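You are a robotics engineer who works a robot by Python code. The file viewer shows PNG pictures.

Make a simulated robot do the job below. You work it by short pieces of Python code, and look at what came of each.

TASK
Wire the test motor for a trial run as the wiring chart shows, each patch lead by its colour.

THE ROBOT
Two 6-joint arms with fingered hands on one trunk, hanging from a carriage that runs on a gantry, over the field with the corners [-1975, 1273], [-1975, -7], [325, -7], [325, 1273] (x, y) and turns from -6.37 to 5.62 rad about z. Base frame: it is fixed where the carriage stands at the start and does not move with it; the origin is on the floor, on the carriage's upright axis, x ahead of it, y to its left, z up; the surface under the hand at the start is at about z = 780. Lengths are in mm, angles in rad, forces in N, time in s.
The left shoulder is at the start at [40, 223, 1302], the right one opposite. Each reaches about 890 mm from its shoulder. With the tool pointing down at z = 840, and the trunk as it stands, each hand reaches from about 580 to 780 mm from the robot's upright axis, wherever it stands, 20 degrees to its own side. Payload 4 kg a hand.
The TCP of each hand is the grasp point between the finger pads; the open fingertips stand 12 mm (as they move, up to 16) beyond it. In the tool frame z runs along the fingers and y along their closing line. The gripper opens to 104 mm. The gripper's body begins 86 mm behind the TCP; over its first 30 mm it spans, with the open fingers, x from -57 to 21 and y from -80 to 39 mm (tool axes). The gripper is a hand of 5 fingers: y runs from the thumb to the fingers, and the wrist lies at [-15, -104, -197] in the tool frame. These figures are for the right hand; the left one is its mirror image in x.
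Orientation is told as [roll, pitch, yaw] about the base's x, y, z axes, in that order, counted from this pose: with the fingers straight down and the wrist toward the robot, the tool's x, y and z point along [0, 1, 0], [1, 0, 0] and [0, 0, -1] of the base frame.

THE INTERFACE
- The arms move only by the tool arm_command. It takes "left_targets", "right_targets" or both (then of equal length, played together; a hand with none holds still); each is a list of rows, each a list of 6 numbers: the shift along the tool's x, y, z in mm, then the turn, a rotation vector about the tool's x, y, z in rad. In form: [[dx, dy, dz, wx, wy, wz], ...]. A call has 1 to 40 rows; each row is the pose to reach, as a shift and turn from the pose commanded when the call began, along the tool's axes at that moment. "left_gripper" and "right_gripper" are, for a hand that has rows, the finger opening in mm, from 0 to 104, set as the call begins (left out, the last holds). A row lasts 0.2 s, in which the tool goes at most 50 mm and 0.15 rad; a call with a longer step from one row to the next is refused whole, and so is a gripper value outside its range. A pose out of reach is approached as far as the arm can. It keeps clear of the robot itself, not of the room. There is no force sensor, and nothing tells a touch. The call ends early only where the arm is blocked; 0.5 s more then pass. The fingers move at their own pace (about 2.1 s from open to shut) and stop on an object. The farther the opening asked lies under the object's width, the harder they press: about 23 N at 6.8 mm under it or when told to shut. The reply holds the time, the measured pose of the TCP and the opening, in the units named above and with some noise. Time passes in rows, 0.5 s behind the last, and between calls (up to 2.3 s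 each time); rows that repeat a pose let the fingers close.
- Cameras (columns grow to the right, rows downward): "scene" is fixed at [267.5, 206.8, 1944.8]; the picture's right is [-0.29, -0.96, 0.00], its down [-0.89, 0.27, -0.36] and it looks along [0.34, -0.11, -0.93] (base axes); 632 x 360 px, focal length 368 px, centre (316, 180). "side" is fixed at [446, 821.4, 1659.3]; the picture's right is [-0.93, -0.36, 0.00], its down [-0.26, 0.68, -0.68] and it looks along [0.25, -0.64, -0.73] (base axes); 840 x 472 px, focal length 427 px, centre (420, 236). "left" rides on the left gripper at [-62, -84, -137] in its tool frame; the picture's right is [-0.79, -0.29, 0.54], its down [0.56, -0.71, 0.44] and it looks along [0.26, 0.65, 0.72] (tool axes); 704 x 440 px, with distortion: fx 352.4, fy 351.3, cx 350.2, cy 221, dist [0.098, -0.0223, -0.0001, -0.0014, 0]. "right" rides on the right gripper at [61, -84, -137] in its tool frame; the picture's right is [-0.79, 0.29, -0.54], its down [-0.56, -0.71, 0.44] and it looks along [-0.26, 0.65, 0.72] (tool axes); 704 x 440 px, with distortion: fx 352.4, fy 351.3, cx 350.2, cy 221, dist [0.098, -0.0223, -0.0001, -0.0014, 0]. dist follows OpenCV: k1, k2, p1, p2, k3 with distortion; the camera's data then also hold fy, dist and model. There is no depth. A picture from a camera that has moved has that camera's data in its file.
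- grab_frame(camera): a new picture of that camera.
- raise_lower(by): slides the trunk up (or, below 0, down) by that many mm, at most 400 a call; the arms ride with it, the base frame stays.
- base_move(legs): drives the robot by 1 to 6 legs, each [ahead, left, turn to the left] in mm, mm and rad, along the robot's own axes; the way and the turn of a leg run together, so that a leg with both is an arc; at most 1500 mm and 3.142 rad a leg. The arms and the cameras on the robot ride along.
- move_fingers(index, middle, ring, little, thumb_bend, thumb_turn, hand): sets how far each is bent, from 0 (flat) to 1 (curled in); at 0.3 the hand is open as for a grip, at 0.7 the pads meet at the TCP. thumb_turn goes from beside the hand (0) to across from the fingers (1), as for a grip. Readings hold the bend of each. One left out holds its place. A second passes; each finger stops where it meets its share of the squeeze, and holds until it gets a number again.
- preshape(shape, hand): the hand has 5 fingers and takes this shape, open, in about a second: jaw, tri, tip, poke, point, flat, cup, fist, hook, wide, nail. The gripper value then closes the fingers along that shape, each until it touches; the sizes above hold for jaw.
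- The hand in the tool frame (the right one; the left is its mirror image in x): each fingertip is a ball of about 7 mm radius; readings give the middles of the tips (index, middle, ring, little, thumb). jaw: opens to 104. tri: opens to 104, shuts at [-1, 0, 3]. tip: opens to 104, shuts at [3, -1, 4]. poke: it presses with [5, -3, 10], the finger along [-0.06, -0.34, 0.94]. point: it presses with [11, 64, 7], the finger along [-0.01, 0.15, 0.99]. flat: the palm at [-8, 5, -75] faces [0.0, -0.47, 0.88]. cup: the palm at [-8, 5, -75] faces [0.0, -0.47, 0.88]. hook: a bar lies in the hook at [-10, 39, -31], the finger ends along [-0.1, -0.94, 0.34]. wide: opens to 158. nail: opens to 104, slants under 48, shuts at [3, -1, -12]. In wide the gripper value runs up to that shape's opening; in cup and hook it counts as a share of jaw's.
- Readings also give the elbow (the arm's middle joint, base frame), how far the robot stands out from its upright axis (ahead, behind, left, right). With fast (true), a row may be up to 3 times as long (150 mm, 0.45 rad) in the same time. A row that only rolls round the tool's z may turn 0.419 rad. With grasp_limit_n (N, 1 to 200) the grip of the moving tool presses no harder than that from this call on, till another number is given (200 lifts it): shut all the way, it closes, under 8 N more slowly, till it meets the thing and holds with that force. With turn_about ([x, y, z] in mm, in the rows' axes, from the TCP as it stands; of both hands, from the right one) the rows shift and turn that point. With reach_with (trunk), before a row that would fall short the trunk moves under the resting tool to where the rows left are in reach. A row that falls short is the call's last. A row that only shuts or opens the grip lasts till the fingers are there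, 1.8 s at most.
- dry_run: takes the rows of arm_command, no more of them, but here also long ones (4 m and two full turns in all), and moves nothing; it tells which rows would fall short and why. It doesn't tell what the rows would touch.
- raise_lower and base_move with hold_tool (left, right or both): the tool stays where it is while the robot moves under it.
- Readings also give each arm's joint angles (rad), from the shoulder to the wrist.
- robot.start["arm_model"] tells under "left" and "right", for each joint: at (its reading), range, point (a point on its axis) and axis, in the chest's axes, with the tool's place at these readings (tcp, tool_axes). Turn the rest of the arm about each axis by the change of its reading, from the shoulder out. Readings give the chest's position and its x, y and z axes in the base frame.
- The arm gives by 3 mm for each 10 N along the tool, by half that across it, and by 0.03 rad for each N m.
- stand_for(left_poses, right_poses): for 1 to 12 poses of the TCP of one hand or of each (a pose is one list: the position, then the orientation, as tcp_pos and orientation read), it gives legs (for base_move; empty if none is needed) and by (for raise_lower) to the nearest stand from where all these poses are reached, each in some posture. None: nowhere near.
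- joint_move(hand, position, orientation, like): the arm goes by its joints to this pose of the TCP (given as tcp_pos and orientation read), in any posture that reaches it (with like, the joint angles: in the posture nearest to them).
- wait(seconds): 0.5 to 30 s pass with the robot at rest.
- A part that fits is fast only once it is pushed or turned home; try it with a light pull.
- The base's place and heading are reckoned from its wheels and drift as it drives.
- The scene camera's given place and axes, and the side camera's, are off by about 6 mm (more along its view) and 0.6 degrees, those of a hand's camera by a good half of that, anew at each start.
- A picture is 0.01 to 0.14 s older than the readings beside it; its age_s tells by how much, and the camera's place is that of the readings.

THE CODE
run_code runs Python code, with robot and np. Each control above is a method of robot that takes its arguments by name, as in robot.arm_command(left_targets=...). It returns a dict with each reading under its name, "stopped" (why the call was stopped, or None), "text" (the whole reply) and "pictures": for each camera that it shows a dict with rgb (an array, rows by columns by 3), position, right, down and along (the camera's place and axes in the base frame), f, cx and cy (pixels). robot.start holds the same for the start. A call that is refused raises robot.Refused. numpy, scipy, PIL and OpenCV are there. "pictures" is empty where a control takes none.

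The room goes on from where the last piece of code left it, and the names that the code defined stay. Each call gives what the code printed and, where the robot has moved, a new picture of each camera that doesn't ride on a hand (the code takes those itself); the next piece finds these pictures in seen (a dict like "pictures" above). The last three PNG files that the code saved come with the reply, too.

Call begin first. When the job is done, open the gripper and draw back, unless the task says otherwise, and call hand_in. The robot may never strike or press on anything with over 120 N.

Request:
begin()

```text
The code runs in /workdir/runs/start0.
t: 0.0
left_tcp_pos: [569.5, 251.5, 1114.6]
left_orientation: [-0.001, 0.0, 0.0]
left_grip_width: 103.9
left_shape: jaw
left_bend: [0.3, 0.3, 0.3, 0.3, 0.3, 0.98]
left_fingertips: [[-12.1, 57.6, 3.0], [9.9, 58.3, 4.4], [31.1, 58.9, -0.1], [54.2, 55.4, -18.7], [-0.1, -58.7, 2.1]]
left_joint angles: [0.705, -0.072, 0.0, 1.911, -0.077, -1.97, -0.026]
left_elbow: [286.4, 201.0, 1060.4]
right_tcp_pos: [604.4, -182.4, 1030.3]
right_orientation: [0.0, 0.0, 0.0]
right_grip_width: 103.5
right_shape: jaw
right_bend: [0.3, 0.3, 0.3, 0.3, 0.3, 0.98]
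right_fingertips: [[11.0, 58.0, 3.0], [-10.3, 59.0, 4.5], [-30.8, 59.6, 0.4], [-54.8, 55.5, -18.0], [0.1, -58.9, 2.1]]
right_joint angles: [0.597, -0.267, 0.0, 1.709, -0.267, -1.656, -0.037]
right_elbow: [251.4, -135.2, 1045.7]
trunk travel left (down, up): [-475.0, 325.0]
robot x, y, heading: [3.8, 4.2, -0.002]
stands out: [680.0, 94.0, 314.0, 291.0]
chest position: [0.4, -0.3, 1302.8]
chest axes: [[1.0, 0.0, 0.0], [0.0, 1.0, 0.0], [0.0, 0.0, 1.0]]
at 0 s; pictures: scene, side
```

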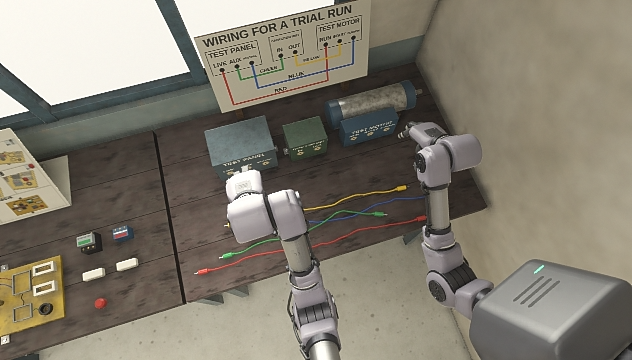

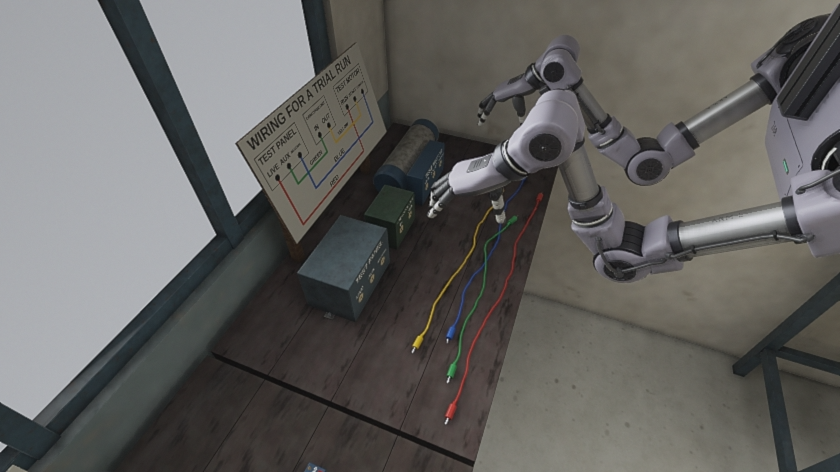

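```python
from PIL import Image
import cv2, os, json
print(robot.start.keys())
print(robot.start['arm_model'])
for k,v in robot.start['pictures'].items():
    print(k, {a:(b if a!='rgb' else b.shape) for a,b in v.items()})
def save(img,name,scale=1):
    im=Image.fromarray(np.asarray(img).astype(np.uint8))
    if scale!=1: im=im.resize((int(im.width*scale),int(im.height*scale)),Image.LANCZOS)
    im.save(name)
r=robot.grab_frame(camera='left'); print(r['text']); L=r['pictures']['left']
r=robot.grab_frame(camera='right'); R_=r['pictures']['right']
print({a:(b if a!='rgb' else b.shape) for a,b in L.items()})
save(L['rgb'],'l.png',2); save(R_['rgb'],'r.png',2)
save(robot.start['pictures']['scene']['rgb'][0:180,180:450],'s.png',5)
```

```text
dict_keys(['stopped', 'text', 't', 'left_tcp_pos', 'left_orientation', 'left_grip_width', 'left_shape', 'left_bend', 'left_fingertips', 'left_joint angles', 'left_elbow', 'right_tcp_pos', 'right_orientation', 'right_grip_width', 'right_shape', 'right_bend', 'right_fingertips', 'right_joint angles', 'right_elbow', 'trunk travel left (down, up)', 'robot x, y, heading', 'stands out', 'chest position', 'chest axes', 'pictures', 'arm_model'])
{'left': {'at': [0.70494, -0.07086, 0.0, 1.91166, -0.07662, -1.96978, -0.02566], 'range': [[-1.15192, 2.96706], [-0.40143, 2.56563], [0.0, 0.0], [0.03491, 2.51327], [-2.86234, 2.86234], [-2.00713, 2.00713], [-3.00197, 3.00197]], 'point': [[40.0, 152.4, 0.0], [40.0, 223.0, 0.0], [106.7, 215.7, -78.4], [285.5, 198.6, -241.8], [361.2, 199.0, -171.5], [465.3, 266.5, 9.2], [498.4, 266.5, -34.8]], 'axis': [[0.0, -1.0, 0.0], [0.7617, 0.0, 0.648], [0.0, 0.0, 0.0], [-0.0459, -0.9975, 0.0539], [-0.5018, -0.0237, -0.8647], [0.0205, -0.9997, 0.0155], [-0.6019, 0.0, 0.7986]], 'slides': [False, False, False, False,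 False, False, False], 'tcp': [569.8, 251.5, -188.1], 'tool_axes': [[0.0, 1.0, -0.0001], [1.0, 0.0, 0.0001], [0.0001, -0.0001, -1.0]]}, 'right': {'at': [0.59725, -0.26634, 0.0, 1.7092, -0.26686, -1.65579, -0.03648], 'range': [[-1.15192, 2.96706], [-0.40143, 2.56563], [0.0, 0.0], [0.03491, 2.51327], [-2.86234, 2.86234], [-2.00713, 2.00713], [-3.00197, 3.00197]], 'point': [[40.0, -152.3, 0.0], [40.0, -223.0, 0.0], [96.0, -195.8, -82.3], [251.7, -132.4, -257.5], [345.0, -128.1, -213.1], [499.5, -198.2, -74.4], [532.6, -198.2, -118.4]], 'axis': [[0.0, -1.0, 0.0], [-0.8269, 0.0, -0.5623], [0.0, 0.0, 0.0], [0.148, -0.9647, -0.2177], [0.7442, -0.0363, 0.667], [-0.0289, -0.9993, -0.0222], [0.6018, 0.0003, -0.7986]], 'slides': [False, False, False, False, False, False, False], 'tcp': [603.9, -183.2, -271.7], 'tool_axes': [[-0.0002, 1.0, 0.0003], [1.0, 0.0002, 0.0], [0.0, 0.0003, -1.0]]}}
scene {'position': array([ 267.5,  206.8, 1944.8]), 'right': array([-0.2925, -0.9563,  0.    ]), 'down': array([-0.8923,  0.2729, -0.3596]), 'along': array([ 0.3439, -0.1052, -0.9331]), 'f': 368.4, 'cx': 316.0, 'cy': 180.0, 'age_s': 0.113, 'rgb': (360, 632, 3)}
right {'position': array([ 519.6, -121.5, 1166.4]), 'right': array([ 0.2896, -0.7882,  0.5432]), 'down': array([-0.7054, -0.5592, -0.4354]), 'along': array([ 0.6469, -0.2571, -0.718 ]), 'f': 352.4, 'cx': 350.2, 'cy': 221.0, 'fy': 351.3, 'dist': array([ 0.098 , -0.0223, -0.0001, -0.0014,  0.    ]), 'model': 'radial', 'age_s': 0.017, 'rgb': (440, 704, 3)}
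left {'position': array([ 486.4,  190.3, 1248.8]), 'right': array([-0.2902, -0.7873, -0.5439]), 'down': array([-0.7047,  0.5604, -0.4352]), 'along': array([ 0.6475,  0.257 , -0.7175]), 'f': 352.4, 'cx': 350.2, 'cy': 221.0, 'fy': 351.3, 'dist': array([ 0.098 , -0.0223, -0.0001, -0.0014,  0.    ]), 'model': 'radial', 'age_s': 0.038, 'rgb': (440, 704, 3)}
side {'position': array([ 446. ,  821.4, 1659.3]), 'right': array([-0.9319, -0.3628,  0.    ]), 'down': array([-0.2644,  0.6791, -0.6848]), 'along': array([ 0.2484, -0.6381, -0.7288]), 'f': 427.3, 'cx': 420.0, 'cy': 236.0, 'age_s': 0.118, 'rgb': (472, 840, 3)}
taken
{'position': array([ 486.4,  190.3, 1248.8]), 'right': array([-0.2902, -0.7873, -0.5439]), 'down': array([-0.7047,  0.5604, -0.4352]), 'along': array([ 0.6475,  0.257 , -0.7175]), 'f': 352.4, 'cx': 350.2, 'cy': 221.0, 'fy': 351.3, 'dist': array([ 0.098 , -0.0223, -0.0001, -0.0014,  0.    ]), 'model': 'radial', 'age_s': 0.038, 'rgb': (440, 704, 3)}
at 0 s; pictures: l.png, r.png, s.png
```

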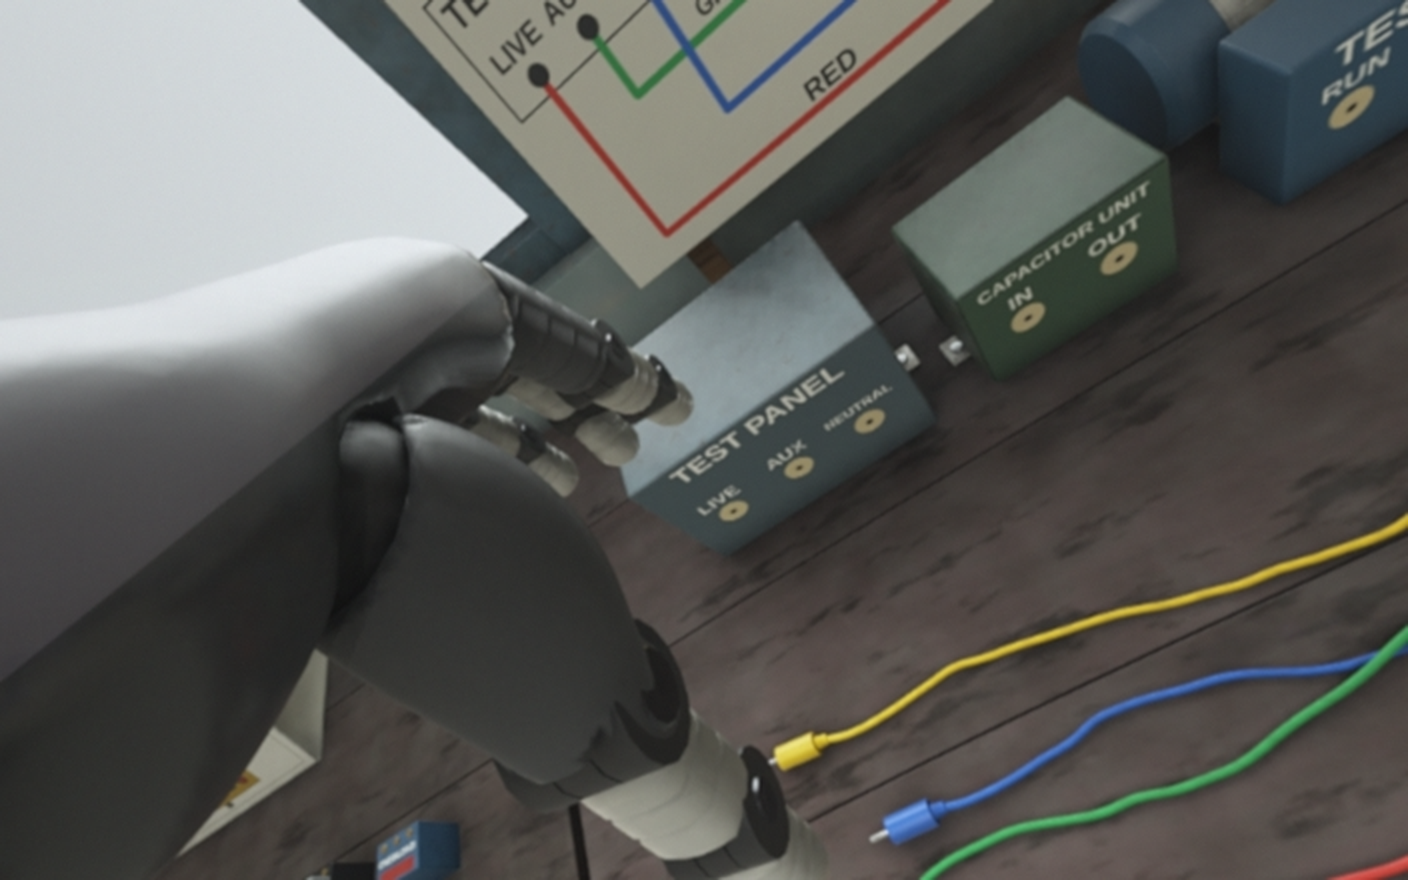

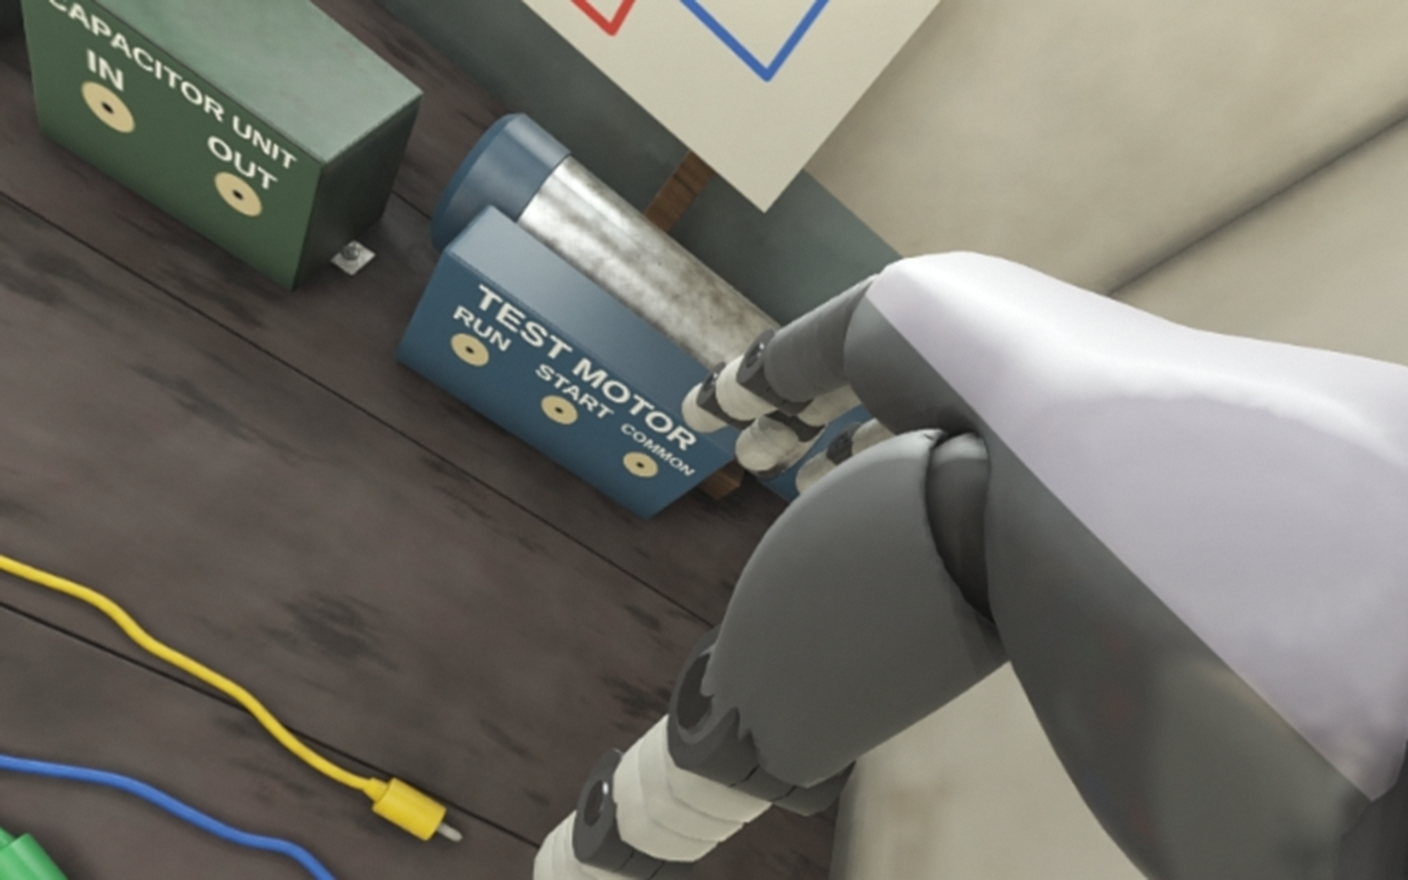

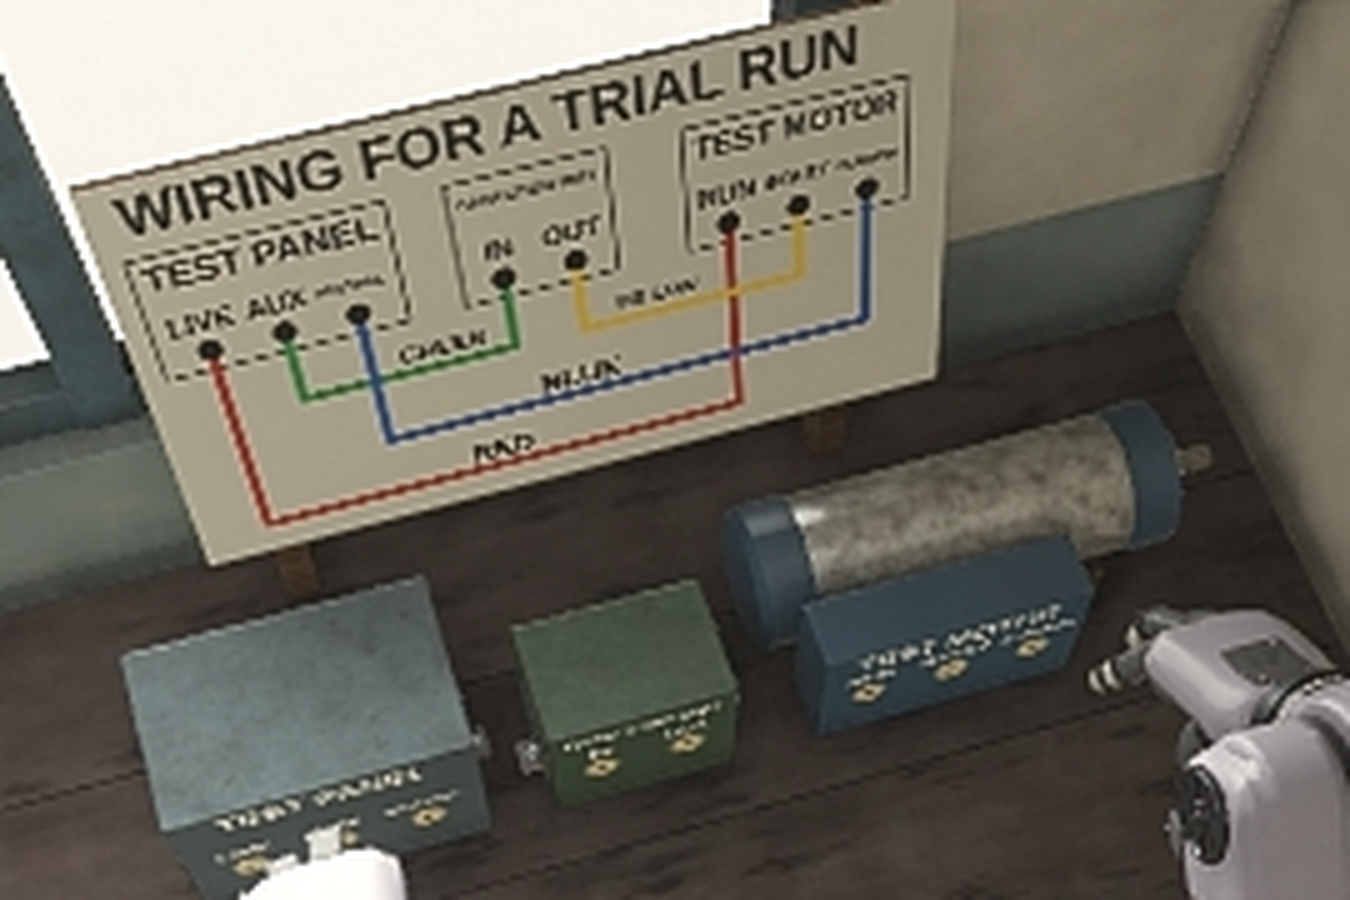

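```python
from scipy.spatial.transform import Rotation as Rot, Slerp
from scipy.optimize import least_squares
np.set_printoptions(precision=2,suppress=True,linewidth=160)
R0=np.array([[0,1,0],[1,0,0],[0,0,-1.]]).T
def Rori(o): return Rot.from_euler('xyz',o).as_matrix()@R0
def oriR(R): return Rot.from_matrix(R@R0.T).as_euler('xyz')
def camR(c):
    M=np.array([c['right'],c['down'],c['along']],float).T
    u,s,vt=np.linalg.svd(M); return u@vt
def Kd(c):
    K=np.array([[c['f'],0,c['cx']],[0,c.get('fy',c['f']),c['cy']],[0,0,1.]])
    d=np.array(c.get('dist',np.zeros(5)),float)
    return K,d
def proj(c,P):
    P=np.atleast_2d(np.array(P,float)); q=(P-c['position'])@camR(c)
    K,d=Kd(c); x=q[:,0]/q[:,2]; y=q[:,1]/q[:,2]; r2=x*x+y*y
    f=1+d[0]*r2+d[1]*r2*r2+d[4]*r2**3
    xd=x*f+2*d[2]*x*y+d[3]*(r2+2*x*x); yd=y*f+d[2]*(r2+2*y*y)+2*d[3]*x*y
    return np.stack([K[0,0]*xd+K[0,2],K[1,1]*yd+K[1,2]],1)
def ray(c,uv):
    K,d=Kd(c)
    n=cv2.undistortPointsIter(np.array(uv,float).reshape(1,1,2),K,d,None,None,(3,50,1e-10)).ravel()
    v=camR(c)@np.array([n[0],n[1],1.]); return v/np.linalg.norm(v)
def onplane(c,uv,val,ax=2):
    v=ray(c,uv); p=np.array(c['position']); return p+v*(val-p[ax])/v[ax]
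def tri(obs):
    A=np.zeros((3,3));b=np.zeros(3)
    for c,uv in obs:
        v=ray(c,uv);M=np.eye(3)-np.outer(v,v);A+=M;b+=M@c['position']
    P=np.linalg.solve(A,b)
    return P,[float(np.round(np.linalg.norm(proj(c,P)[0]-uv),2)) for c,uv in obs]
S=robot.start['pictures']['scene']; D=robot.start['pictures']['side']
def s5(x,y): return np.array([180+(x+.5)/5-.5,(y+.5)/5-.5])
def h2(x,y): return np.array([(x+.5)/2-.5,(y+.5)/2-.5])
print('LIVE',tri([(S,s5(252,864)),(L,h2(733,510))]))
print('NEU',tri([(S,s5(430,816)),(L,h2(869,420))]))
print('IN',tri([(S,s5(601,767)),(L,h2(1028,317)),(R_,h2(108,106))]))
print('OUT',tri([(S,s5(688,743)),(L,h2(1119,258)),(R_,h2(238,194))]))
print('RUN',tri([(S,s5(869,691)),(L,h2(1351,107)),(R_,h2(470,350))]))
print('START',tri([(S,s5(951,668)),(R_,h2(559,410))]))
print('COM',tri([(S,s5(1031,646)),(R_,h2(640,464))]))
print('cap top right',tri([(S,s5(737,683)),(L,h2(1168,158)),(R_,h2(323,165))]))
print('cap bot right',tri([(L,h2(1178,275)),(R_,h2(292,290))]))
print('panel top right',tri([(S,s5(474,745)),(L,h2(874,325))]))
print('motor top left',tri([(S,s5(824,650)),(L,h2(1288,72)),(R_,h2(443,250))]))
for n,uv in dict(redL=(202,271),greenL=(227,256),yelR=(401,188),greenR=(378,214),redR=(419,218)).items(): print(n,onplane(S,uv,788))
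for n,uv in dict(redL=(451,410),greenL=(452,370),blueL=(452,332),yelL=(418,342),greenR=(513,220),redR=(540,197)).items(): print(n,onplane(D,uv,788))
print('wall',onplane(S,(416,62),780),onplane(S,(487,205),780),onplane(S,(186,302),780))
save(D['rgb'][100:440,280:600],'d.png',3)
save(S['rgb'][150:300,180:500],'s.png',4)
```

```text
LIVE (array([790.55, 340.82, 824.84]), [0.86, 1.84])
NEU (array([782.44, 219.22, 837.55]), [0.99, 2.36])
IN (array([787.3 , 100.  , 825.99]), [1.3, 3.89, 3.44])
OUT (array([786.96,  39.31, 825.93]), [1.24, 3.89, 3.48])
RUN (array([787.12, -91.06, 825.92]), [1.65, 5.17, 3.8])
START (array([ 803.81, -154.92,  797.11]), [0.08, 0.21])
COM (array([ 806.79, -218.53,  792.43]), [0.62, 1.57])
cap top right (array([791.1 ,   4.59, 878.13]), [1.75, 5.17, 4.92])
cap bot right (array([784.8,   4.6, 778.4]), [1.0, 1.16])
panel top right (array([784.54, 180.85, 914.53]), [0.84, 2.25])
motor top left (array([794.43, -57.82, 877.73]), [2.64, 8.2, 6.58])
redL [509.72 499.   788.  ]
greenL [532.18 415.97 788.  ]
yelR [ 583.5 -186.5  788. ]
greenR [521.67 -81.64 788.  ]
redR [ 470.29 -203.84  788.  ]
redL [509.25 485.98 788.  ]
greenL [534.39 403.7  788.  ]
blueL [563.7  315.26 788.  ]
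yelL [627.49 367.69 788.  ]
greenR [514.77 -98.7  788.  ]
redR [ 460.18 -227.38  788.  ]
wall [1051.19 -437.15  780.  ] [ 447.02 -438.6   780.  ] [435.33 563.96 780.  ]
at 0 s; pictures: d.png, s.png
```

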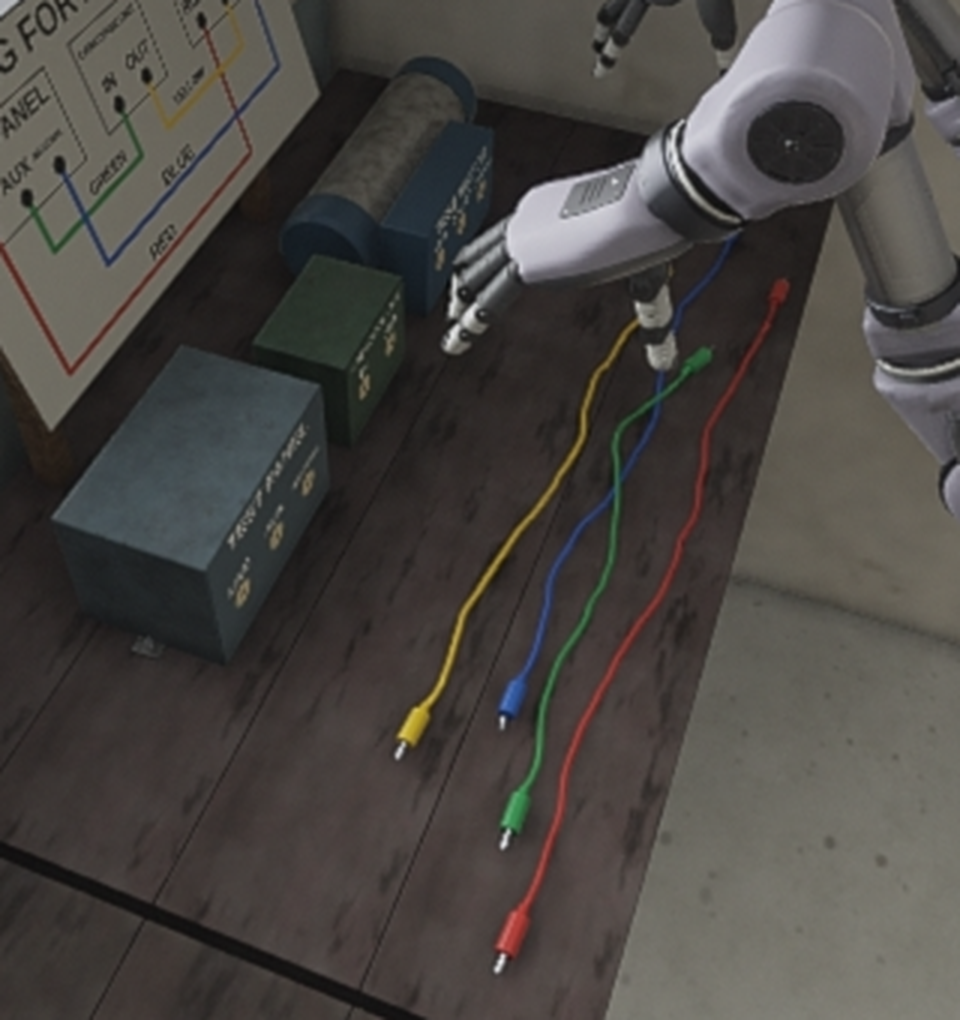

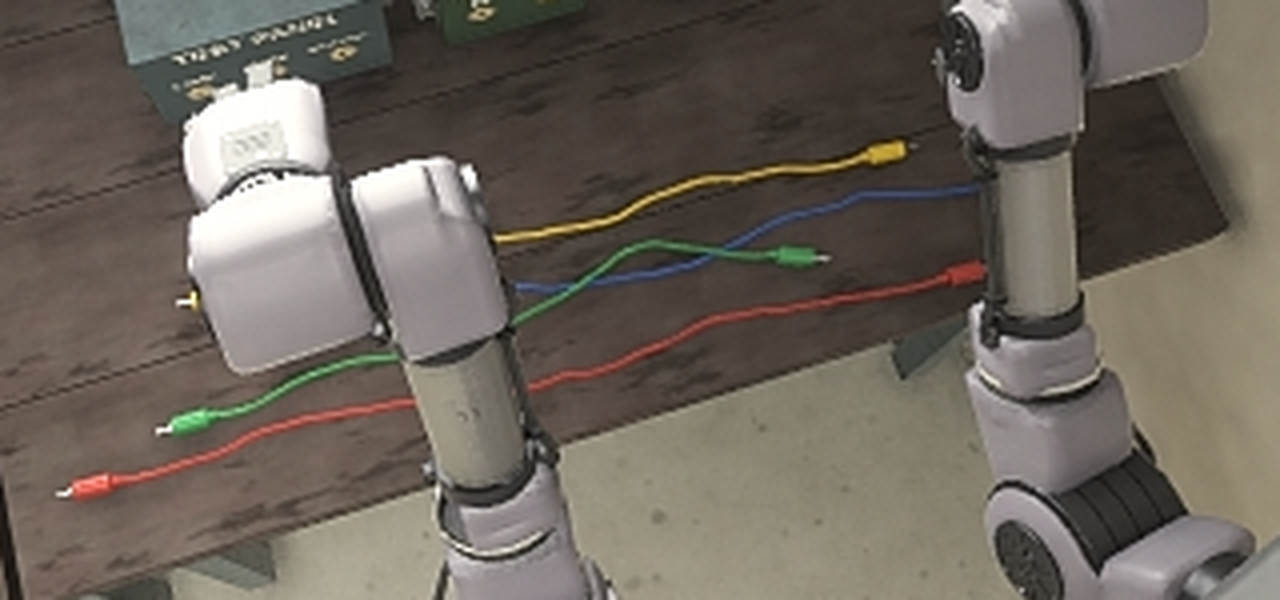

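```python
AM=robot.start['arm_model']
def fk(hand,q,chest=(0,0,1302.8),yaw=0.):
    m=AM[hand]; Rm=Rot.from_euler('z',yaw).as_matrix(); t=np.array(chest,float); pts=[];axs=[]
    for i in range(7):
        p=np.array(m['point'][i]);a=np.array(m['axis'][i])
        pts.append(Rm@p+t);axs.append(Rm@a)
        if i==2: continue
        Ri=Rot.from_rotvec(a/np.linalg.norm(a)*(q[i]-m['at'][i])).as_matrix()
        t=t+Rm@(p-Ri@p); Rm=Rm@Ri
    return Rm@np.array(m['tcp'])+t, Rm@np.array(m['tool_axes']).T, np.array(pts), np.array(axs)
IDX=[0,1,3,4,5,6]
def ik(hand,P,R,q0=None,chest=(0,0,1302.8),yaw=0.):
    m=AM[hand]; q0=np.array(m['at'] if q0 is None else q0,float)
    rg=np.array(m['range'])[IDX]; x=np.clip(q0[IDX],rg[:,0]+1e-3,rg[:,1]-1e-3)
    q=q0.copy()
    for it in range(80):
        q[IDX]=x; p,Rr,pts,axs=fk(hand,q,chest,yaw)
        e=np.r_[P-p,200*Rot.from_matrix(R@Rr.T).as_rotvec()]
        if np.linalg.norm(e)<0.05: break
        J=np.array([np.r_[np.cross(axs[i],p-pts[i]),200*axs[i]] for i in IDX]).T
        dx=np.linalg.solve(J.T@J+100*np.eye(6),J.T@e); dx*=min(1,0.4/np.abs(dx).max())
        x=np.clip(x+dx,rg[:,0],rg[:,1])
    return q.copy(),np.linalg.norm(e),pts
def chain(hand,poses,chest,yaw=0,q0=None,n=4):
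    out=[];q=q0;prev=None
    for P,R in poses:
        if prev is not None:
            sl=Slerp([0,1],Rot.from_matrix([prev[1],R]))
            for s in np.linspace(0,1,n+1)[1:-1]:
                q,e,pts=ik(hand,prev[0]*(1-s)+np.array(P)*s,sl(s).as_matrix(),q,chest,yaw)
        q,e,pts=ik(hand,np.array(P,float),R,q,chest,yaw); prev=(np.array(P,float),R); out.append((q,e,pts))
    return out
import time
t0=time.time()
for cz in (1303,1420,1520):
  print('chest z',cz)
  for hand,pick,ins,ys in [('right',(627,368,792),(765,40,826),-1),('right',(510,490,792),(765,340,826),-1),('left',(530,-280,792),(765,-210,826),1),('left',(520,-90,792),(765,100,826),1),('right',(530,-280,792),(765,-210,826),1),('left',(510,490,792),(765,340,826),-1)]:
    for ch in [(0,0,cz),(150,0,cz)]:
        o=chain(hand,[(pick,Rori([0,0,0])),(ins,Rori([0,0,ys*np.pi/2]))],ch)
        print(hand,pick,ch,[ (q[IDX].round(2).tolist(),round(e,1)) for q,e,p in o], o[1][2][3].round(0), o[1][2][5].round(0))
print(time.time()-t0)
```

```text
chest z 1303
right (627, 368, 792) (0, 0, 1303) [([1.23, -0.4, 0.03, -1.53, -0.75, 1.9], np.float64(540.7)), ([1.28, -0.4, 0.03, -0.84, -1.01, 2.44], np.float64(261.0))] [ 352.  -89. 1242.] [ 648.   -7. 1183.]
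right (627, 368, 792) (150, 0, 1303) [([0.11, -0.4, 0.92, -1.71, -0.99, 0.77], np.float64(567.6)), ([1.19, -0.4, 0.03, -0.8, -1.32, 2.52], np.float64(225.4))] [ 495.  -89. 1213.] [ 784.   -8. 1125.]
right (510, 490, 792) (0, 0, 1303) [([0.84, -0.4, 0.03, -1.54, -1.13, 1.7], np.float64(627.1)), ([1.32, -0.4, 0.03, -0.9, -1.02, 2.8], np.float64(514.7))] [ 355.  -89. 1255.] [ 651.   -4. 1210.]
right (510, 490, 792) (150, 0, 1303) [([-0.33, -0.4, 1.04, -2.28, -0.82, 0.76], np.float64(687.0)), ([1.17, -0.4, 0.03, -0.86, -1.39, 2.78], np.float64(503.3))] [ 493.  -89. 1207.] [ 780.   -5. 1116.]
left (530, -280, 792) (0, 0, 1303) [([0.31, -0.4, 0.8, -1.41, -0.94, 0.82], np.float64(434.4)), ([1.34, -0.4, 0.03, -0.88, -0.97, 2.68], np.float64(417.9))] [ 355.   89. 1261.] [ 653.    5. 1221.]
left (530, -280, 792) (150, 0, 1303) [([-0.41, -0.4, 1.45, -1.9, -0.54, 0.23], np.float64(544.6)), ([1.11, -0.4, 0.03, -0.86, -1.39, 2.62], np.float64(356.4))] [ 488.   89. 1191.] [ 769.    6. 1084.]
left (520, -90, 792) (0, 0, 1303) [([0.13, -0.4, 1.26, -1.0, -0.86, 0.3], np.float64(268.2)), ([1.09, -0.33, 0.03, -0.8, -1.17, 2.17], np.float64(100.8))] [ 343.  112. 1179.] [ 626.   55. 1060.]
left (520, -90, 792) (150, 0, 1303) [([-0.37, -0.4, 1.8, -1.32, -0.57, -0.43], np.float64(453.8)), ([1.01, -0.4, 0.04, -0.82, -1.43, 2.21], np.float64(12.1))] [ 475.   89. 1161.] [ 744.    8. 1025.]
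right (530, -280, 792) (0, 0, 1303) [([0.13, 0.03, 1.61, 0.03, -1.1, 0.0], np.float64(0.0)), ([1.19, 0.04, 0.14, 0.6, -1.32, -1.75], np.float64(119.4))] [ 371. -237. 1204.] [ 653. -302. 1068.]
right (530, -280, 792) (150, 0, 1303) [([-0.31, 0.04, 2.05, 0.03, -1.1, 0.02], np.float64(0.0)), ([0.93, 0.07, 0.55, 0.69, -1.53, -1.67], np.float64(0.0))] [ 482. -246. 1121.] [ 780. -314. 1023.]
left (510, 490, 792) (0, 0, 1303) [([0.11, 0.56, 1.44, 0.61, -0.93, -0.08], np.float64(0.0)), ([1.05, 0.18, 0.44, 0.62, -1.57, -1.85], np.float64(146.4))] [ 349.  286. 1161.] [ 638.  392. 1076.]
left (510, 490, 792) (150, 0, 1303) [([-0.53, 0.89, 1.85, 0.55, -0.61, 0.38], np.float64(0.0)), ([0.88, 0.26, 0.63, 0.78, -1.65, -1.79], np.float64(29.3))] [ 466.  311. 1115.] [ 753.  430. 1035.]
chest z 1420
right (627, 368, 792) (0, 0, 1420) [([1.0, -0.4, 0.03, -1.82, -0.73, 2.05], np.float64(491.9)), ([1.38, -0.4, 0.03, -0.88, -0.93, 2.64], np.float64(460.0))] [ 357.  -89. 1388.] [ 656.   -5. 1358.]
right (627, 368, 792) (150, 0, 1420) [([0.85, -0.4, 0.03, -1.91, -0.89, 2.11], np.float64(509.7)), ([1.14, -0.4, 0.03, -0.92, -1.08, 2.67], np.float64(317.0))] [ 491.  -89. 1317.] [ 775.   -3. 1221.]
right (510, 490, 792) (0, 0, 1420) [([0.99, -0.4, 0.03, -1.89, -1.05, 2.24], np.float64(697.0)), ([1.55, -0.4, 0.03, -0.93, -0.97, 3.0], np.float64(744.5))] [ 357.  -89. 1444.] [ 656.   -2. 1468.]
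right (510, 490, 792) (150, 0, 1420) [([0.55, -0.4, 0.03, -1.99, -1.19, 2.01], np.float64(618.5)), ([1.31, -0.4, 0.03, -0.93, -1.17, 3.0], np.float64(629.4))] [ 504.  -89. 1369.] [ 800.   -2. 1322.]
left (530, -280, 792) (0, 0, 1420) [([0.91, -0.4, 0.03, -1.9, -0.7, 2.11], np.float64(417.7)), ([1.49, -0.4, 0.03, -0.93, -0.92, 2.89], np.float64(627.8))] [ 358.   89. 1424.] [ 658.    3. 1429.]
left (530, -280, 792) (150, 0, 1420) [([0.01, -0.4, 0.61, -1.87, -0.7, 1.34], np.float64(358.2)), ([1.25, -0.4, 0.03, -0.93, -1.13, 2.89], np.float64(495.2))] [ 500.   89. 1349.] [ 793.    3. 1283.]
left (520, -90, 792) (0, 0, 1420) [([0.37, -0.4, 0.46, -1.32, -0.53, 1.12], np.float64(111.4)), ([1.28, -0.32, 0.03, -0.9, -0.86, 2.5], np.float64(375.8))] [ 362.  115. 1356.] [ 662.   55. 1297.]
left (520, -90, 792) (150, 0, 1420) [([-0.26, -0.4, 1.19, -1.3, -0.46, 0.62], np.float64(220.6)), ([1.02, -0.37, 0.03, -0.9, -1.07, 2.46], np.float64(177.7))] [ 480.  100. 1278.] [ 753.   25. 1146.]
right (530, -280, 792) (0, 0, 1420) [([0.18, 0.02, 1.17, 0.03, -0.7, -0.01], np.float64(0.0)), ([0.82, 0.03, 0.61, 0.57, -1.33, -1.65], np.float64(161.9))] [ 313. -234. 1208.] [ 609. -297. 1104.]
right (530, -280, 792) (150, 0, 1420) [([-0.27, 0.03, 1.64, 0.02, -0.73, 0.0], np.float64(0.0)), ([0.83, 0.05, 0.43, 0.66, -1.33, -1.79], np.float64(48.8))] [ 463. -241. 1209.] [ 734. -307. 1052.]
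left (510, 490, 792) (0, 0, 1420) [([0.27, 0.42, 0.94, 0.68, -0.65, -0.41], np.float64(0.0)), ([0.84, 0.17, 0.58, 0.64, -1.47, -1.84], np.float64(189.8))] [ 314.  280. 1217.] [ 600.  379. 1113.]
left (510, 490, 792) (150, 0, 1420) [([-0.29, 0.57, 1.46, 0.67, -0.54, -0.12], np.float64(0.0)), ([0.9, 0.22, 0.28, 0.76, -1.35, -2.01], np.float64(68.5))] [ 472.  298. 1235.] [ 716.  412. 1061.]
chest z 1520
right (627, 368, 792) (0, 0, 1520) [([1.1, -0.4, 0.03, -2.22, -0.68, 2.51], np.float64(632.7)), ([1.42, -0.4, 0.03, -1.02, -0.79, 2.91], np.float64(643.5))] [ 358.  -89. 1503.] [ 656.    2. 1493.]
right (627, 368, 792) (150, 0, 1520) [([0.84, -0.4, 0.03, -2.18, -0.83, 2.39], np.float64(549.0)), ([1.2, -0.4, 0.03, -1.03, -0.94, 2.9], np.float64(482.6))] [ 496.  -89. 1432.] [ 784.    2. 1355.]
right (510, 490, 792) (0, 0, 1520) [([0.96, -0.4, 0.03, -2.14, -1.02, 2.46], np.float64(727.4)), ([1.57, -0.4, 0.03, -1.08, -1.03, 3.0], np.float64(861.9))] [ 357.  -89. 1551.] [ 651.    5. 1588.]
right (510, 490, 792) (150, 0, 1520) [([0.65, -0.4, 0.03, -2.19, -1.09, 2.32], np.float64(645.4)), ([1.36, -0.4, 0.03, -1.05, -1.14, 3.0], np.float64(742.6))] [ 506.  -89. 1484.] [ 802.    3. 1457.]
left (530, -280, 792) (0, 0, 1520) [([0.89, -0.4, 0.03, -2.22, -0.65, 2.41], np.float64(462.9)), ([1.51, -0.4, 0.03, -1.07, -0.93, 3.0], np.float64(761.9))] [ 358.   89. 1532.] [ 655.   -4. 1550.]
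left (530, -280, 792) (150, 0, 1520) [([0.55, -0.4, 0.03, -2.25, -0.73, 2.29], np.float64(336.8)), ([1.29, -0.4, 0.03, -1.06, -1.05, 3.0], np.float64(626.2))] [ 503.   89. 1462.] [ 797.   -3. 1415.]
left (520, -90, 792) (0, 0, 1520) [([0.75, -0.34, 0.03, -2.4, -0.4, 2.49], np.float64(263.8)), ([1.37, -0.31, 0.03, -1.05, -0.76, 2.79], np.float64(591.8))] [ 367.  118. 1483.] [ 671.   54. 1456.]
left (520, -90, 792) (150, 0, 1520) [([0.14, -0.4, 0.31, -2.09, -0.45, 1.91], np.float64(34.6)), ([1.11, -0.34, 0.03, -1.03, -0.89, 2.73], np.float64(395.4))] [ 494.  108. 1403.] [ 779.   36. 1300.]
right (530, -280, 792) (0, 0, 1520) [([0.56, 0.02, 0.19, 0.16, -0.1, -0.16], np.float64(0.1)), ([1.0, 0.03, 0.04, 0.57, -1.0, -1.84], np.float64(215.1))] [ 346. -233. 1360.] [ 578. -296. 1149.]
right (530, -280, 792) (150, 0, 1520) [([-0.12, 0.02, 1.16, 0.04, -0.39, -0.02], np.float64(0.0)), ([0.59, 0.04, 0.66, 0.63, -1.2, -1.77], np.float64(101.8))] [ 408. -236. 1252.] [ 679. -298. 1093.]
left (510, 490, 792) (0, 0, 1520) [([0.66, 0.36, 0.09, 1.3, -0.3, -1.28], np.float64(39.0)), ([0.93, 0.15, 0.18, 0.64, -1.18, -1.99], np.float64(229.1))] [ 332.  274. 1342.] [ 571.  371. 1152.]
left (510, 490, 792) (150, 0, 1520) [([-0.03, 0.44, 0.93, 1.03, -0.4, -0.71], np.float64(0.0)), ([0.79, 0.19, 0.27, 0.77, -1.2, -2.06], np.float64(118.6))] [ 452.  289. 1305.] [ 675.  394. 1100.]
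16.267239570617676
at 0 s; pictures: none, as the robot has not moved
```

```python
ST=dict(robot.start)
def upd(r):
    for k,v in r.items():
        if k!='pictures': ST[k]=v
    if r.get('stopped'): print('STOPPED',r['stopped'])
    return r
def pose(h): return np.array(ST[h+'_tcp_pos'],float),Rori(ST[h+'_orientation'])
def rows_to(P0,Ra,way,step=30.,astep=0.12):
    rows=[];Pp,Rp=P0,Ra
    for P,R in way:
        P=np.array(P,float)
        rv=Rot.from_matrix(Rp.T@R).as_rotvec()
        n=max(1,int(np.ceil(max(np.linalg.norm(P-Pp)/step,np.linalg.norm(rv)/astep))))
        for i in range(1,n+1):
            s=i/n; p=Pp+(P-Pp)*s; r=Rp@Rot.from_rotvec(rv*s).as_matrix()
            rows.append(np.r_[Ra.T@(p-P0),Rot.from_matrix(Ra.T@r).as_rotvec()].tolist())
        Pp,Rp=P,R
    return rows
def show(h):
    print(h,'t',ST['t'],'P',np.array(ST[h+'_tcp_pos']),'o',np.array(ST[h+'_orientation']).round(3).tolist(),'w',ST[h+'_grip_width'],'q',ST[h+'_joint angles'],'elb',ST[h+'_elbow'],'chest',ST['chest position'])
def go(h,way,grip=None,step=30.,astep=0.12,hold=0,quiet=False,**kw):
    if isinstance(way,tuple): way=[way]
    P0,Ra=pose(h); rows=rows_to(P0,Ra,way,step,astep); rows+= [rows[-1]]*hold
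    assert len(rows)<=40,len(rows)
    a={h+'_targets':rows}; a.update(kw)
    if grip is not None: a[h+'_gripper']=grip
    r=upd(robot.arm_command(**a))
    e=np.array(ST[h+'_tcp_pos'])-np.array(way[-1][0])
    if not quiet or np.linalg.norm(e)>3: show(h); print('  err',e, r['text'][:200].split('\nt:')[0] if np.linalg.norm(e)>3 else '')
    return r
def rel(h,d=(0,0,0),w=(0,0,0),n=1,grip=None,hold=0,quiet=False,**kw):
    # shift d and turn w in base axes
    P0,Ra=pose(h); d=Ra.T@np.array(d,float); w=Ra.T@np.array(w,float)
    rows=[np.r_[d*i/n,w*i/n].tolist() for i in range(1,n+1)]; rows+=[rows[-1]]*hold
    a={h+'_targets':rows}; a.update(kw)
    if grip is not None: a[h+'_gripper']=grip
    r=upd(robot.arm_command(**a))
    if not quiet: show(h)
    return r
def grab(cam):
    r=robot.grab_frame(camera=cam); return r['pictures'][cam]
r=robot.grab_frame(camera='right'); print(r.keys())
for sh in ['tri','nail','tip','jaw']:
    r=upd(robot.preshape(shape=sh,hand='right'))
    for w in (40,17):
        r=rel('right',grip=w,hold=2,quiet=True)
        print(sh,w,ST['right_grip_width'],ST['right_bend'],ST['right_fingertips'])
    globals()['im_'+sh]=grab('right')
print(r['text'], r['pictures'].keys())
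save(np.vstack([np.hstack([im_tri['rgb'],im_nail['rgb']]),np.hstack([im_tip['rgb'],im_jaw['rgb']])]),'a.png')
```

```text
dict_keys(['stopped', 'text', 'taken', 'pictures'])
tri 40 40.5 [0.55, 0.55, 0.95, 0.96, 0.54, 1.0] [[8.2, 27.0, 4.2], [-10.0, 27.7, 3.6], [-25.9, -7.7, -54.6], [-41.8, -10.0, -62.2], [0.3, -28.1, 3.2]]
tri 17 16.7 [0.64, 0.64, 0.95, 0.96, 0.64, 1.0] [[6.9, 15.2, 3.8], [-10.1, 16.0, 4.2], [-25.3, -6.7, -55.6], [-42.4, -8.3, -61.7], [-0.3, -14.8, 3.3]]
nail 40 39.8 [0.66, 0.93, 0.95, 0.96, 0.41, 1.0] [[7.9, 26.5, -12.2], [-10.2, -3.9, -46.6], [-25.3, -6.7, -55.6], [-42.4, -8.3, -61.7], [-0.4, -27.8, -13.3]]
nail 17 16.3 [0.73, 0.93, 0.95, 0.96, 0.5, 1.0] [[6.9, 14.5, -11.6], [-10.2, -3.9, -46.6], [-25.3, -6.7, -55.6], [-42.1, -10.1, -61.8], [0.4, -15.7, -13.0]]
tip 40 39.5 [0.55, 0.93, 0.95, 0.96, 0.54, 1.0] [[9.2, 26.4, 4.0], [-10.2, -3.9, -46.6], [-26.2, -6.7, -54.9], [-42.1, -10.1, -61.8], [0.4, -27.8, 3.5]]
tip 17 17.4 [0.64, 0.93, 0.95, 0.96, 0.64, 1.0] [[6.8, 14.3, 4.8], [-10.2, -3.9, -46.6], [-26.2, -6.7, -54.9], [-42.1, -10.1, -61.8], [-0.4, -16.7, 2.7]]
jaw 40 40.7 [0.54, 0.54, 0.55, 0.54, 0.54, 1.0] [[7.4, 27.3, 4.5], [-10.0, 27.2, 3.3], [-28.1, 26.1, 0.1], [-49.0, 28.7, -12.2], [-0.7, -27.8, 2.9]]
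jaw 17 15.6 [0.63, 0.64, 0.64, 0.64, 0.64, 1.0] [[7.2, 15.4, 4.1], [-9.6, 15.7, 2.9], [-26.6, 15.6, 0.1], [-47.3, 15.6, -11.9], [0.7, -16.9, 3.1]]
t: 18.8
left_tcp_pos: [569.5, 251.4, 1114.6]
left_orientation: [-0.001, 0.0, 0.0]
left_grip_width: 103.9
left_shape: jaw
left_bend: [0.3, 0.3, 0.3, 0.3, 0.3, 0.98]
left_fingertips: [[-12.1, 57.6, 3.0], [9.9, 58.3, 4.4], [31.1, 58.9, -0.1], [54.2, 55.4, -18.7], [-0.1, -58.7, 2.1]]
left_joint angles: [0.705, -0.072, 0.0, 1.911, -0.077, -1.97, -0.026]
left_elbow: [286.4, 201.0, 1060.4]
right_tcp_pos: [604.4, -182.4, 1030.3]
right_orientation: [0.0, 0.0, 0.0]
right_grip_width: 15.6
right_shape: jaw
right_bend: [0.63, 0.64, 0.64, 0.64, 0.64, 1.0]
right_fingertips: [[7.2, 15.4, 4.1], [-9.6, 15.7, 2.9], [-26.6, 15.6, 0.1], [-47.3, 15.6, -11.9], [0.7, -16.9, 3.1]]
right_joint angles: [0.597, -0.267, 0.0, 1.709, -0.267, -1.656, -0.037]
right_elbow: [251.4, -135.2, 1045.7]
right joints allow a turn about the tool's z of: [0.0, -1.396]
trunk travel left (down, up): [-475.0, 325.0]
robot x, y, heading: [3.8, 4.2, -0.002]
stands out: [658.0, 94.0, 314.0, 291.0]
chest position: [0.4, -0.3, 1302.8]
chest axes: [[1.0, 0.0, 0.0], [0.0, 1.0, 0.0], [0.0, 0.0, 1.0]] dict_keys([])
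at 19 s; pictures: scene, side, a.png
```

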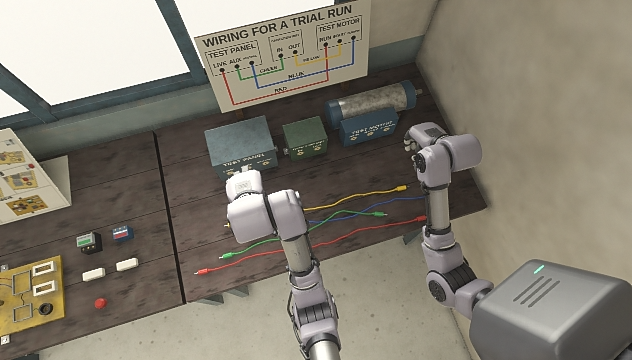

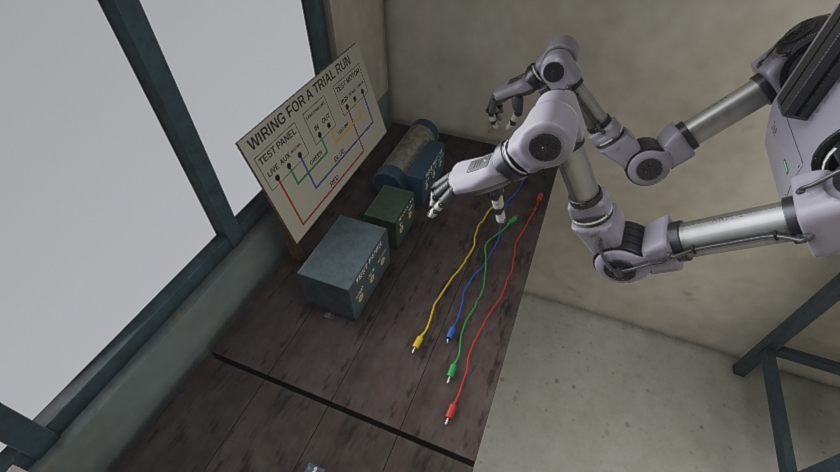

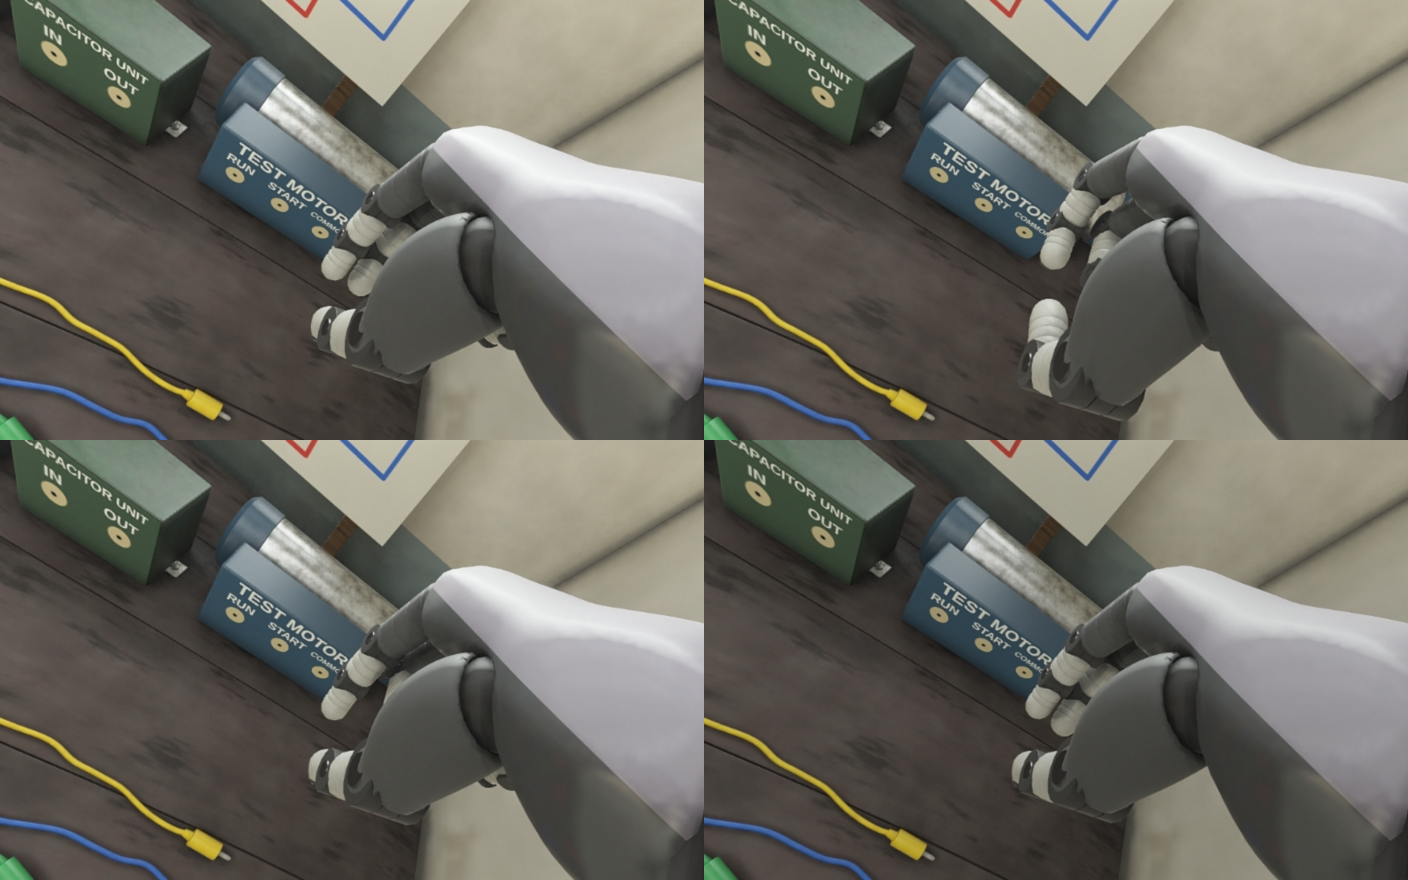

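```python
upd(robot.preshape(shape='tri',hand='right'))
CAL={'right':[R_],'left':[L]}
def chk(h,way,q0=None):
    ch=ST['chest position']; yaw=np.arctan2(ST['chest axes'][0][1],ST['chest axes'][0][0])
    o=chain(h,[pose(h)]+list(way),ch,yaw,np.array(ST[h+'_joint angles']) if q0 is None else q0)
    for q,e,p in o[1:]: print('  q',q[IDX].round(2),'e',round(e,1),'elb',p[3].round(0),'wr',p[5].round(0))
    return o
posesR=[((620,-150,960),(0,-0.3,0.0)),((620,-140,900),(0,-0.25,0.3)),((640,-150,930),(0.2,-0.2,-0.5)),((650,-170,900),(0.0,-0.3,-0.9)),((560,-130,900),(-0.2,-0.4,-0.3))]
chk('right',[(p,Rori(o)) for p,o in posesR])
posesL=[((620,240,980),(0,-0.3,0.0)),((620,220,900),(0,-0.25,-0.3)),((640,230,930),(-0.2,-0.2,0.5)),((650,240,900),(0.0,-0.3,0.9)),((560,200,900),(0.2,-0.4,0.3))]
o=chk('left',[(p,Rori(o)) for p,o in posesL])
```

```text
q [ 0.33 -0.37  1.7  -0.34 -1.08 -0.05] e 0.0 elb [ 174.  -99. 1010.] wr [ 462. -165. 1118.]
  q [ 0.33 -0.24  1.62  0.03 -1.09 -0.33] e 0.0 elb [ 177. -142.  996.] wr [ 481. -199. 1065.]
  q [ 0.39 -0.38  1.46 -0.66 -1.04  0.63] e 0.0 elb [ 190.  -95. 1019.] wr [ 491. -130. 1096.]
  q [ 0.55 -0.39  0.96 -1.23 -1.19  1.32] e 0.0 elb [ 232.  -94. 1046.] wr [ 540.  -55. 1058.]
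  q [ 0.08 -0.4   1.53 -1.27 -0.73  0.6 ] e 91.9 elb [ 96. -89. 989.] wr [ 404. -112. 1022.]
  q [ 0.36 -0.1   1.8  -0.09 -1.21 -0.02] e 0.0 elb [189. 188. 993.] wr [ 462.  255. 1138.]
  q [ 0.32 -0.01  1.65  0.25 -1.12 -0.31] e 0.0 elb [179. 218. 986.] wr [ 481.  279. 1065.]
  q [ 0.39 -0.19  1.54 -0.44 -1.1   0.57] e 0.0 elb [ 196.  157. 1002.] wr [ 491.  210. 1096.]
  q [ 0.51 -0.27  1.08 -1.09 -1.16  1.2 ] e 0.0 elb [ 230.  131. 1029.] wr [ 540.  125. 1058.]
  q [ 0.09 -0.4   1.62 -1.02 -0.78  0.47] e 12.5 elb [ 98.  88. 990.] wr [ 402.  133. 1038.]
at 20 s; pictures: scene, side
```

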